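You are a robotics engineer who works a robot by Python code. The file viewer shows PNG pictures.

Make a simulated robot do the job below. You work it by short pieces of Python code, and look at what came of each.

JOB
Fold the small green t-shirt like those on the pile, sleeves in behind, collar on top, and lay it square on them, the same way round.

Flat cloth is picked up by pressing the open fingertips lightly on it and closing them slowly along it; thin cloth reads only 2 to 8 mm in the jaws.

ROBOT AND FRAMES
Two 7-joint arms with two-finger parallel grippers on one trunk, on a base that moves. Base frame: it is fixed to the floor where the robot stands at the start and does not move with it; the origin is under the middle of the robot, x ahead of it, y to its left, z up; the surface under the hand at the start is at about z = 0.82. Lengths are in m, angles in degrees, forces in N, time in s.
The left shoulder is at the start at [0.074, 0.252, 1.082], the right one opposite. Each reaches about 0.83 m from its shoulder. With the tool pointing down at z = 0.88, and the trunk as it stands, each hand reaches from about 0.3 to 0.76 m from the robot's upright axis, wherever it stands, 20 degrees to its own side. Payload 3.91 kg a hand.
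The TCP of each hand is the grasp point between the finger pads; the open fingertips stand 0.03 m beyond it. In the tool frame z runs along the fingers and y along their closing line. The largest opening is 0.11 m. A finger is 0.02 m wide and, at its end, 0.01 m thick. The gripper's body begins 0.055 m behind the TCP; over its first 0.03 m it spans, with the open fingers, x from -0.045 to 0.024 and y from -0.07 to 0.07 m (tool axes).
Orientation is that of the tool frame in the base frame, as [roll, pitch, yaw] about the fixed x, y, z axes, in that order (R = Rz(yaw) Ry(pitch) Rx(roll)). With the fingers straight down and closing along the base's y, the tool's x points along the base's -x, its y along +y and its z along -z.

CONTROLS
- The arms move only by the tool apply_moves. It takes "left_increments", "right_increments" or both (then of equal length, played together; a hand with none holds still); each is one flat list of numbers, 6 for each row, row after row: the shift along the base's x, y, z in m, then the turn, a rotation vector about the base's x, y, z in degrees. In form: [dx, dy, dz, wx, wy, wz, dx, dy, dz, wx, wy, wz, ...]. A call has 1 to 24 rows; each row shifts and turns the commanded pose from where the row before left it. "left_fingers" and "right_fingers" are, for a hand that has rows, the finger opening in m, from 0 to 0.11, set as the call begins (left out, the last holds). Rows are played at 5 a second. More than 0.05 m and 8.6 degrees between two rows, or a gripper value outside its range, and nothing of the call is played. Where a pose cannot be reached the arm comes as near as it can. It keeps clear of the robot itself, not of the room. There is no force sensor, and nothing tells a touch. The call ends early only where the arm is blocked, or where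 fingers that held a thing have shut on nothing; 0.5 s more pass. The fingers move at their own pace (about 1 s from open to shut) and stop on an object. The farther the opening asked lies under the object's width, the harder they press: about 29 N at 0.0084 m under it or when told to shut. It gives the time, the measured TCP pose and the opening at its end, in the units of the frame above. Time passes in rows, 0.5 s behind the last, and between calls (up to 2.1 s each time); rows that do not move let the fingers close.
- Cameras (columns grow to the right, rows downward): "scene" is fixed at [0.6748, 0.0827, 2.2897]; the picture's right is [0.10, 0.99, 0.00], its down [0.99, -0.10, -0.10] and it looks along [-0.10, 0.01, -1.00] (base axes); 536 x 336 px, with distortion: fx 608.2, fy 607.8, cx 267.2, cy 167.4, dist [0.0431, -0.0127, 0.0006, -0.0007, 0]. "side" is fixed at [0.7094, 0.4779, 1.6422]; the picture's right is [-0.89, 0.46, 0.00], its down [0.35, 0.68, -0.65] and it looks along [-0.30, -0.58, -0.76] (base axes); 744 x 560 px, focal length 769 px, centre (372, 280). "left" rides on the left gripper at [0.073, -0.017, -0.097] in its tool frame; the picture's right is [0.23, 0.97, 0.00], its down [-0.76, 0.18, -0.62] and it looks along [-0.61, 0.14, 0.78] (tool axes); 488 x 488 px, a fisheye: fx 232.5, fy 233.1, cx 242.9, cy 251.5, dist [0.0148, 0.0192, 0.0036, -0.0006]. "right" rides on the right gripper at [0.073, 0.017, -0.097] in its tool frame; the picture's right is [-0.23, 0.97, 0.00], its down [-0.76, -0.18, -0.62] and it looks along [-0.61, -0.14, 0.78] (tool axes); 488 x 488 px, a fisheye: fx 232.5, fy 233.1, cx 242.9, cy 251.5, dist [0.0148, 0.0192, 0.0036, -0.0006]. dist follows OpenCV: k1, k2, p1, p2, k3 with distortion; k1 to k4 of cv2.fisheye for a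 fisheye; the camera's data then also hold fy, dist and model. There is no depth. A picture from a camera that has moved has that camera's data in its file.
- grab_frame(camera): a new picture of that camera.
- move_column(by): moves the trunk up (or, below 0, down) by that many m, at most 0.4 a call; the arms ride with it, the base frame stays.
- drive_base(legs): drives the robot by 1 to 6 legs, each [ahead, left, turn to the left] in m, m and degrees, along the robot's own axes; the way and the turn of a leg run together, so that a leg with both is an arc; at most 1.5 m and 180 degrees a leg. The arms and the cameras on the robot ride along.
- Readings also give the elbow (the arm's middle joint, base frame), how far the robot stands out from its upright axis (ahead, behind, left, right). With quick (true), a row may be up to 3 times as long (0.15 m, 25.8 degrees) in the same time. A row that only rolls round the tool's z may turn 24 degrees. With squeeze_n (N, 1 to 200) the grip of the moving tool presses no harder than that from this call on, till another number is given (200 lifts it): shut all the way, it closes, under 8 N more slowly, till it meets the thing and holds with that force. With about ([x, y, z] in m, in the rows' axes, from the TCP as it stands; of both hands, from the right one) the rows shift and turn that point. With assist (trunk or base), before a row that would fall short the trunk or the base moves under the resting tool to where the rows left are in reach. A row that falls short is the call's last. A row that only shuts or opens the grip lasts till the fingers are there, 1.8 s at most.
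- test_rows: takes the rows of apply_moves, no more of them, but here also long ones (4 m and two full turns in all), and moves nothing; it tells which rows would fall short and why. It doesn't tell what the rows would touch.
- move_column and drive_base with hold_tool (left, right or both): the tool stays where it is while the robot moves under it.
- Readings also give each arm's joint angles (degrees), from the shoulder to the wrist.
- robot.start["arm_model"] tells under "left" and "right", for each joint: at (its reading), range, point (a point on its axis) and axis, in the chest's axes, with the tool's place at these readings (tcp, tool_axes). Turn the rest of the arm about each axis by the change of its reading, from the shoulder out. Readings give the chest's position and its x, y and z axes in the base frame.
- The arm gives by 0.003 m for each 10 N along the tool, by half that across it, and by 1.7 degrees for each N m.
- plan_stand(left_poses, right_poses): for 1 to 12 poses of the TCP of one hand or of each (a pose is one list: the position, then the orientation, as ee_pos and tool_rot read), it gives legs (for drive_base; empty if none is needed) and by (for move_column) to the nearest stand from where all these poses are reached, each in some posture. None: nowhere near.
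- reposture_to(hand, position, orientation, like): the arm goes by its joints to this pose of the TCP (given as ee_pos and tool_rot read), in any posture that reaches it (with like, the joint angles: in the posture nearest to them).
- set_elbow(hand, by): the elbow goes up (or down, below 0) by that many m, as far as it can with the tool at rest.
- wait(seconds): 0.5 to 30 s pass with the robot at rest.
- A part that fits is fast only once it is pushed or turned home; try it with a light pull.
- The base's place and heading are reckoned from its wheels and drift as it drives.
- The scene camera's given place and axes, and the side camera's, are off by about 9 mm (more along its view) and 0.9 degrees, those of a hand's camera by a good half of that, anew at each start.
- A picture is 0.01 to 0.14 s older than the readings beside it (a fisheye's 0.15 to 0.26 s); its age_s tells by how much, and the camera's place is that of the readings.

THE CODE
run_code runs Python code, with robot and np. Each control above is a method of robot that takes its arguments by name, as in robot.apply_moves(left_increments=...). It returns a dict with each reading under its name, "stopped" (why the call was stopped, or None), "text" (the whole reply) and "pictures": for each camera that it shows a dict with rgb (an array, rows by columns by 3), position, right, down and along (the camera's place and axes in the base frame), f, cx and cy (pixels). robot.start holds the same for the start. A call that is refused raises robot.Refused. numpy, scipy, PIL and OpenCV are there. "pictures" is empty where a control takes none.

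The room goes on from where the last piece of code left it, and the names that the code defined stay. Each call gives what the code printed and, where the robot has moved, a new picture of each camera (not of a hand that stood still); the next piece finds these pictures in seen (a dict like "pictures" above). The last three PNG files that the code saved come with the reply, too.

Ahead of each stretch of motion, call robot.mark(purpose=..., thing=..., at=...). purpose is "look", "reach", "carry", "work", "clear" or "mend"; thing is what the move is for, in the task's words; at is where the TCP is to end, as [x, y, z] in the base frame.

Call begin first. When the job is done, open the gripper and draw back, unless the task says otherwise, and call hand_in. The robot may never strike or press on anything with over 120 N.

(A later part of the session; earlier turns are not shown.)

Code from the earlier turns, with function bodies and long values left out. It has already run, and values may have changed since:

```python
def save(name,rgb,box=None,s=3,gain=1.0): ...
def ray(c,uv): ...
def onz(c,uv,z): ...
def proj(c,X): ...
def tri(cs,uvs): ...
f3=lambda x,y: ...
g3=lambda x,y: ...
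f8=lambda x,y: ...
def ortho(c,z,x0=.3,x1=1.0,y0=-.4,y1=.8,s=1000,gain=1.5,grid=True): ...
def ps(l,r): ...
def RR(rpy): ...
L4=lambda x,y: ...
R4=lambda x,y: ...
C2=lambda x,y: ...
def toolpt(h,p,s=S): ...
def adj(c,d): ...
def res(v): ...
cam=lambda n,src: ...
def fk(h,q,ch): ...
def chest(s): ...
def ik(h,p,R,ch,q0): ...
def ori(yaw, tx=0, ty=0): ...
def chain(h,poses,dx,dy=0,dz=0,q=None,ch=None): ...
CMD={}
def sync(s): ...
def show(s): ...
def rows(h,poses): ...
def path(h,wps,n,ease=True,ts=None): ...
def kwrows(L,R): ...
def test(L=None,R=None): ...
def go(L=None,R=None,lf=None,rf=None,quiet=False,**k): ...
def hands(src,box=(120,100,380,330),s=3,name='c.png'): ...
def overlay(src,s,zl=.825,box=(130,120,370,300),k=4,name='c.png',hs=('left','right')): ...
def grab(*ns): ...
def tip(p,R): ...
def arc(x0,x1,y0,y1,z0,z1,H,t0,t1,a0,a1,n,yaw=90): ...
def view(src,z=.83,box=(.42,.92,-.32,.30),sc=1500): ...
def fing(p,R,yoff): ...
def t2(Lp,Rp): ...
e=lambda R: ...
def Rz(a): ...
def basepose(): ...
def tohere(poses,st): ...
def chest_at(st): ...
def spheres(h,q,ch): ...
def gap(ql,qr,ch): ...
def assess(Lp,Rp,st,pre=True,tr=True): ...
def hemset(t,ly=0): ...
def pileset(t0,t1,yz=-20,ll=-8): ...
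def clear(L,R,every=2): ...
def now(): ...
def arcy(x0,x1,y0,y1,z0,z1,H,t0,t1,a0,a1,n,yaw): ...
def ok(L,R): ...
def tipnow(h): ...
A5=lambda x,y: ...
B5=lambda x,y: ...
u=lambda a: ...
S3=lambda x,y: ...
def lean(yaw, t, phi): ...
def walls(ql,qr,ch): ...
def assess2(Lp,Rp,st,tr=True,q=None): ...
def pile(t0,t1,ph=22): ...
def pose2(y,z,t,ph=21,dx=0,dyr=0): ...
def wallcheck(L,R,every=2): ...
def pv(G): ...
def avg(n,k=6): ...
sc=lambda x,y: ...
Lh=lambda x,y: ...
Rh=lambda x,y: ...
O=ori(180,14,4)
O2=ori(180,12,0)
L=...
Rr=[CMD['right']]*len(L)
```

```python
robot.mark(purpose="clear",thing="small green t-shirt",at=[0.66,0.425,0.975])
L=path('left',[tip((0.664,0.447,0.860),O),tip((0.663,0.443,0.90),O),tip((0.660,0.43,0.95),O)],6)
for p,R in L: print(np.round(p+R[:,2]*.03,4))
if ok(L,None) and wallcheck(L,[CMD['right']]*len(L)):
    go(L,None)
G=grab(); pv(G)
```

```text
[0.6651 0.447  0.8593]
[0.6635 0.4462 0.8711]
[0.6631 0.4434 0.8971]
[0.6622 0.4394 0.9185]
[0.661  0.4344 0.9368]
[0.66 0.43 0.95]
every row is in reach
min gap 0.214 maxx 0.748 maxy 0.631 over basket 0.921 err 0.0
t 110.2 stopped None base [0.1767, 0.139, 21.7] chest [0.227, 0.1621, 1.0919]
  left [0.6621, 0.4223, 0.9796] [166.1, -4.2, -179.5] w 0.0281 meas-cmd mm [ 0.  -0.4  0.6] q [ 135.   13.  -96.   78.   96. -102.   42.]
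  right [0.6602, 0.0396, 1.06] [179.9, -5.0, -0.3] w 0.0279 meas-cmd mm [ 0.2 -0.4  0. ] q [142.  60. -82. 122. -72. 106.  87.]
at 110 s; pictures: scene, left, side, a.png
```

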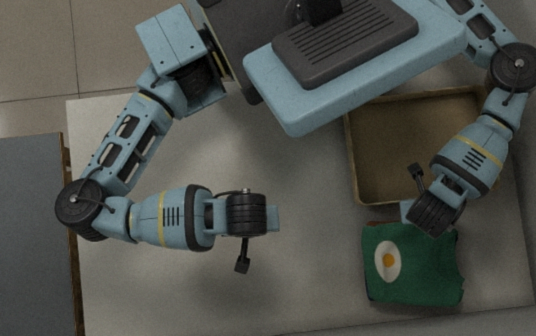

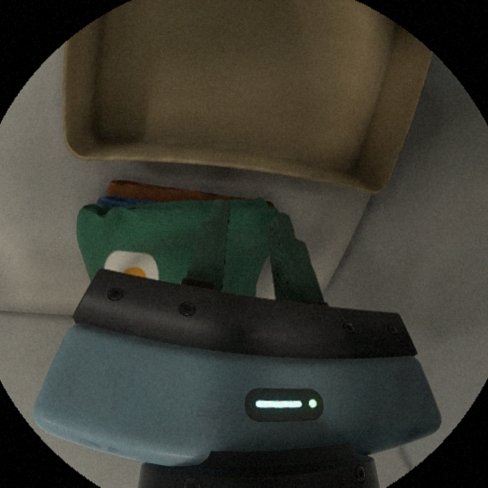

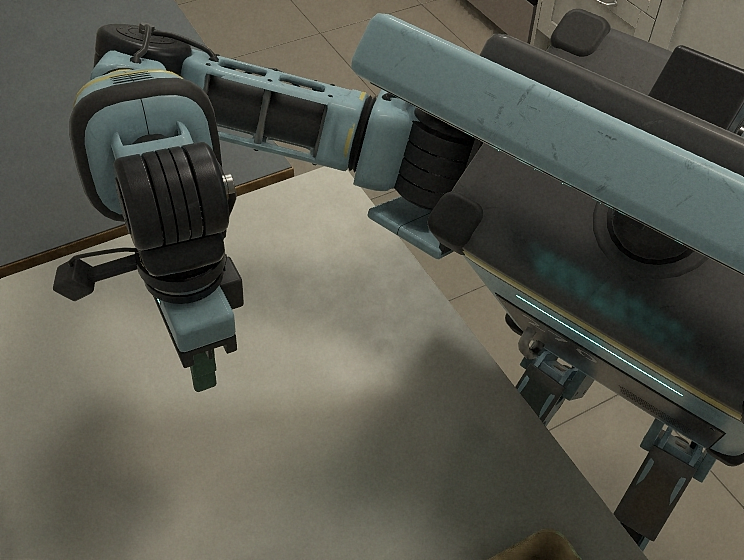

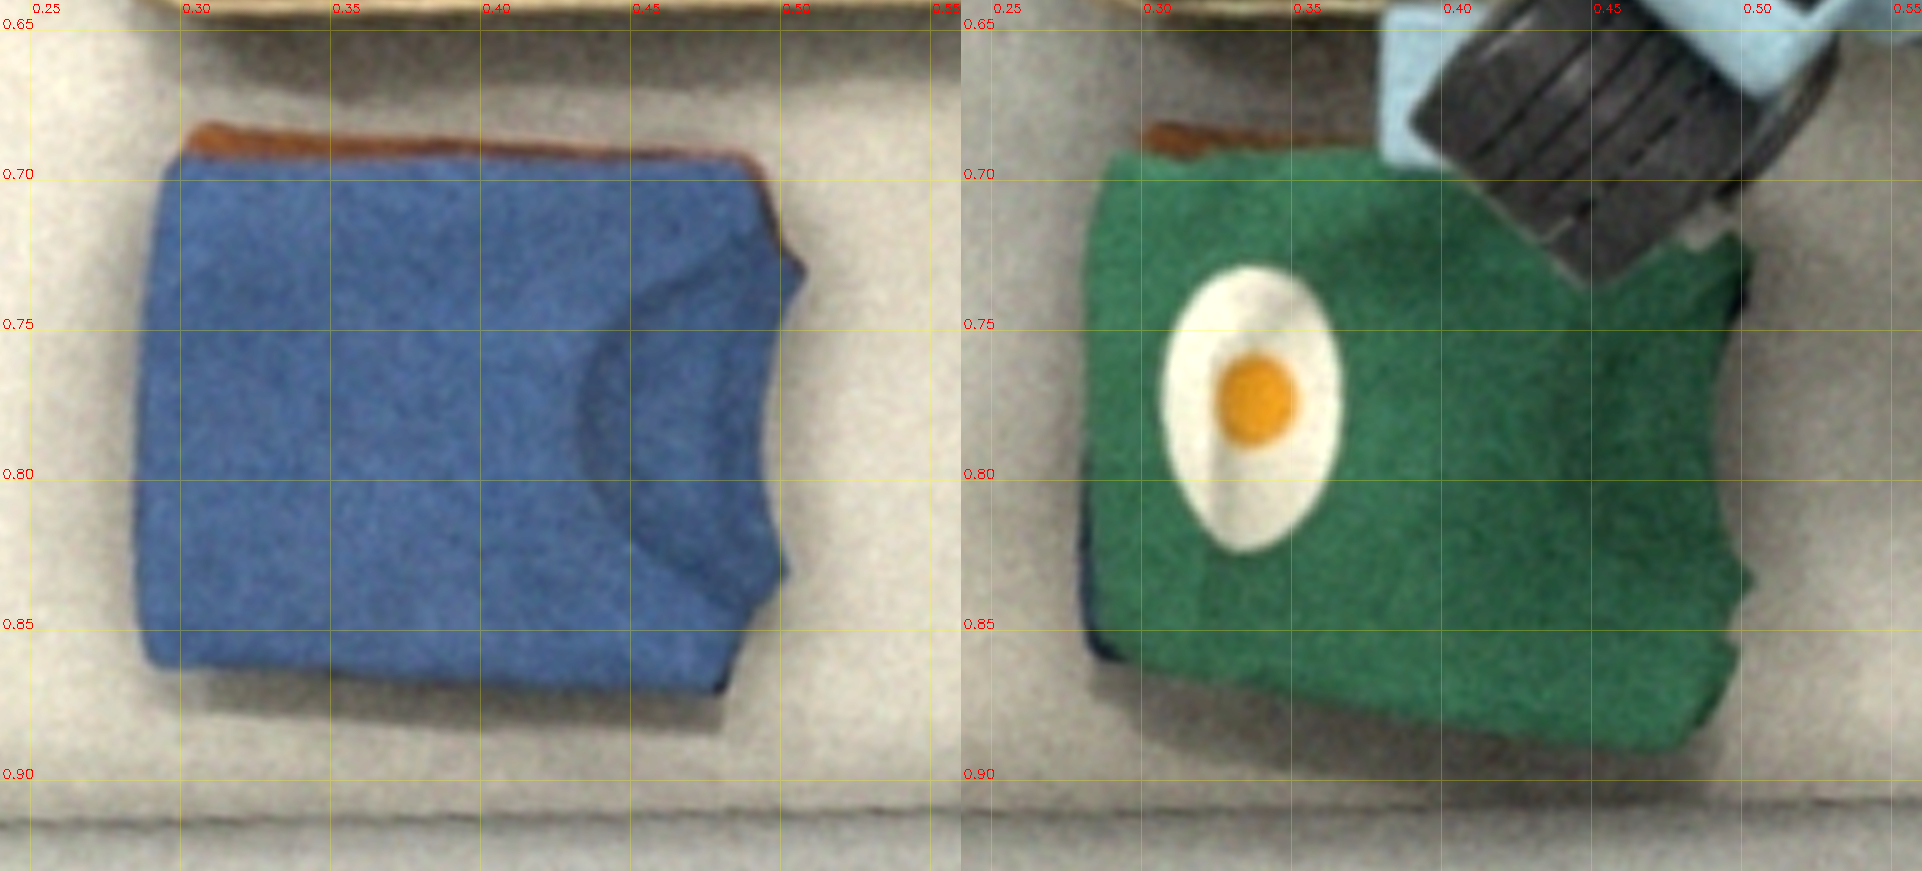

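```python
pe,Re=tip((0.585,0.28,1.04),O2)
robot.mark(purpose="clear",thing="small green t-shirt",at=[float(v) for v in pe])
L=path('left',[tip((0.635,0.37,1.01),O),(pe,Re)],7)
if ok(L,None) and wallcheck(L,[CMD['right']]*len(L)):
    go(L,None,lf=0.07)
G=grab(); pv(G)
```

```text
every row is in reach
min gap 0.077 maxx 0.748 maxy 0.613 over basket 1.029 err 0.0
t 112.1 stopped None base [0.1767, 0.139, 21.7] chest [0.2266, 0.162, 1.0927]
  left [0.5852, 0.2734, 1.0699] [168.0, -0.2, 179.8] w 0.0696 meas-cmd mm [ 0.2 -0.4  0.6] q [ 150.    2.  -92.   89.  113. -101.   63.]
  right [0.66, 0.0396, 1.06] [179.9, -5.0, -0.3] w 0.0279 meas-cmd mm [ 0.  -0.4  0. ] q [142.  60. -82. 122. -72. 106.  87.]
at 112 s; pictures: scene, left, side, a.png
```

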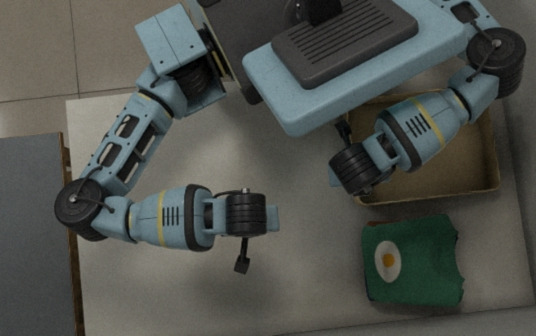

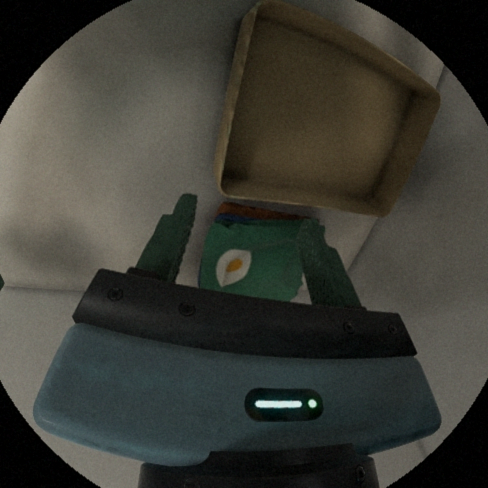

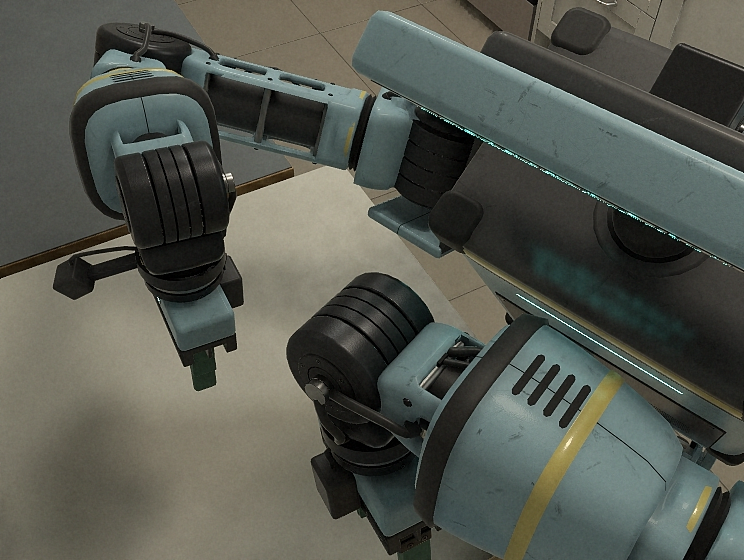

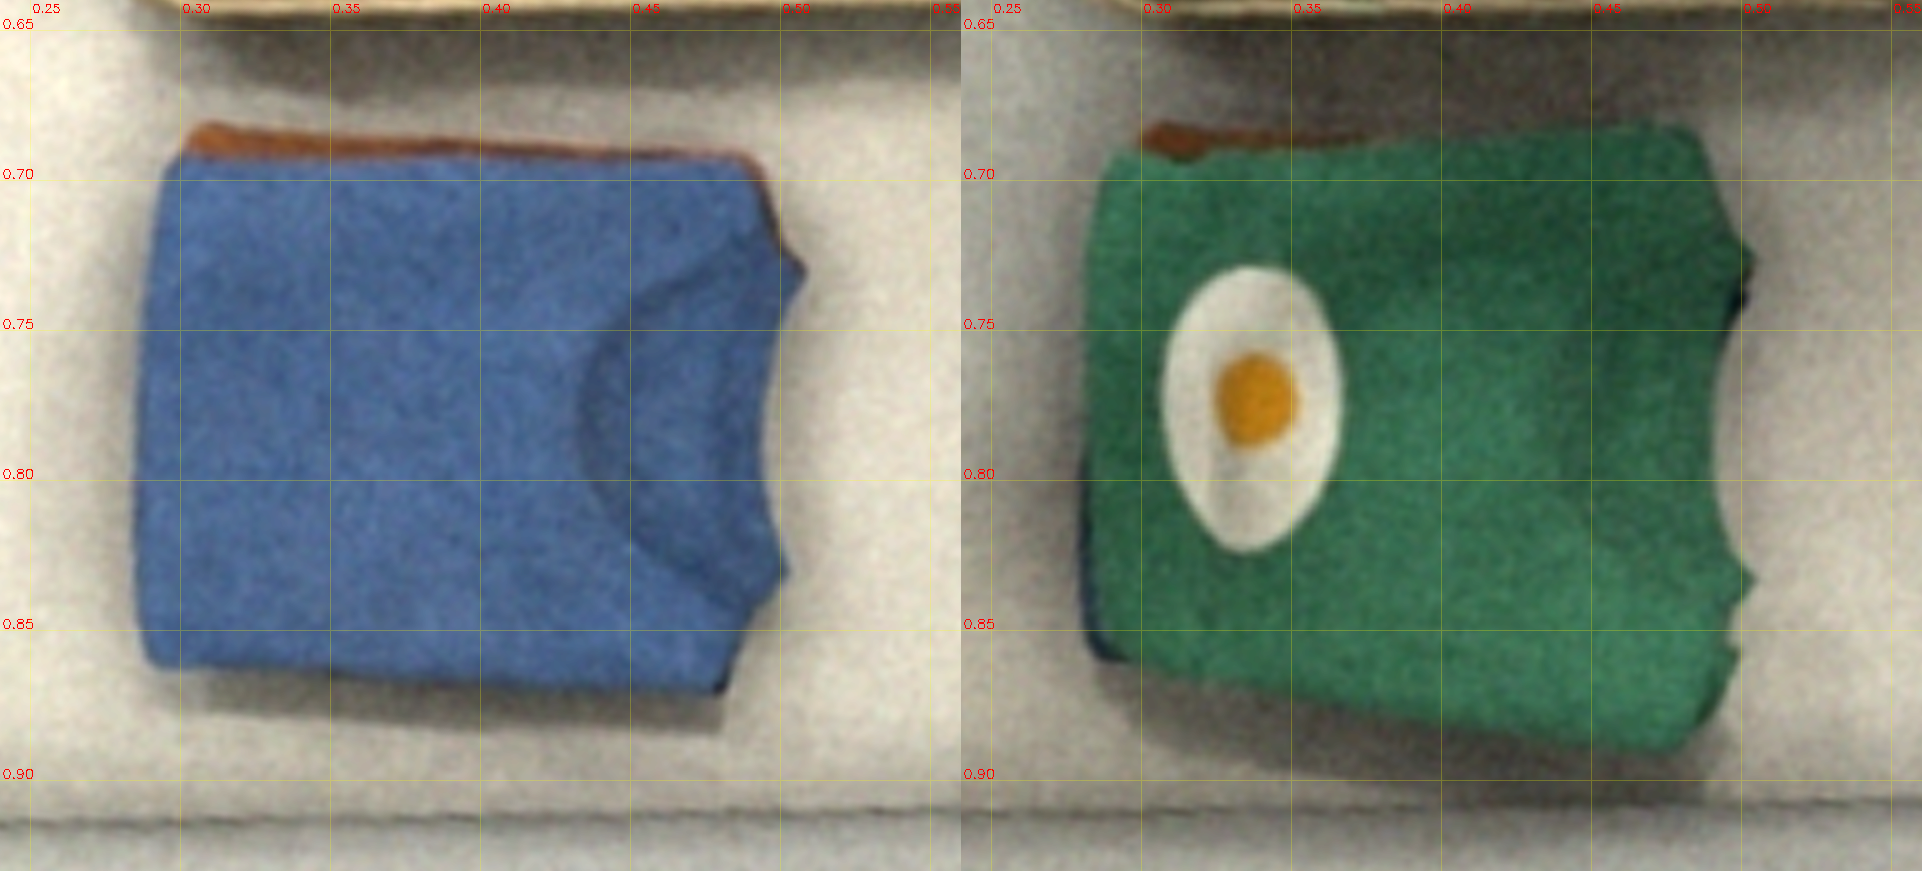

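Request:
hand_in()

```text
Handed in.
```

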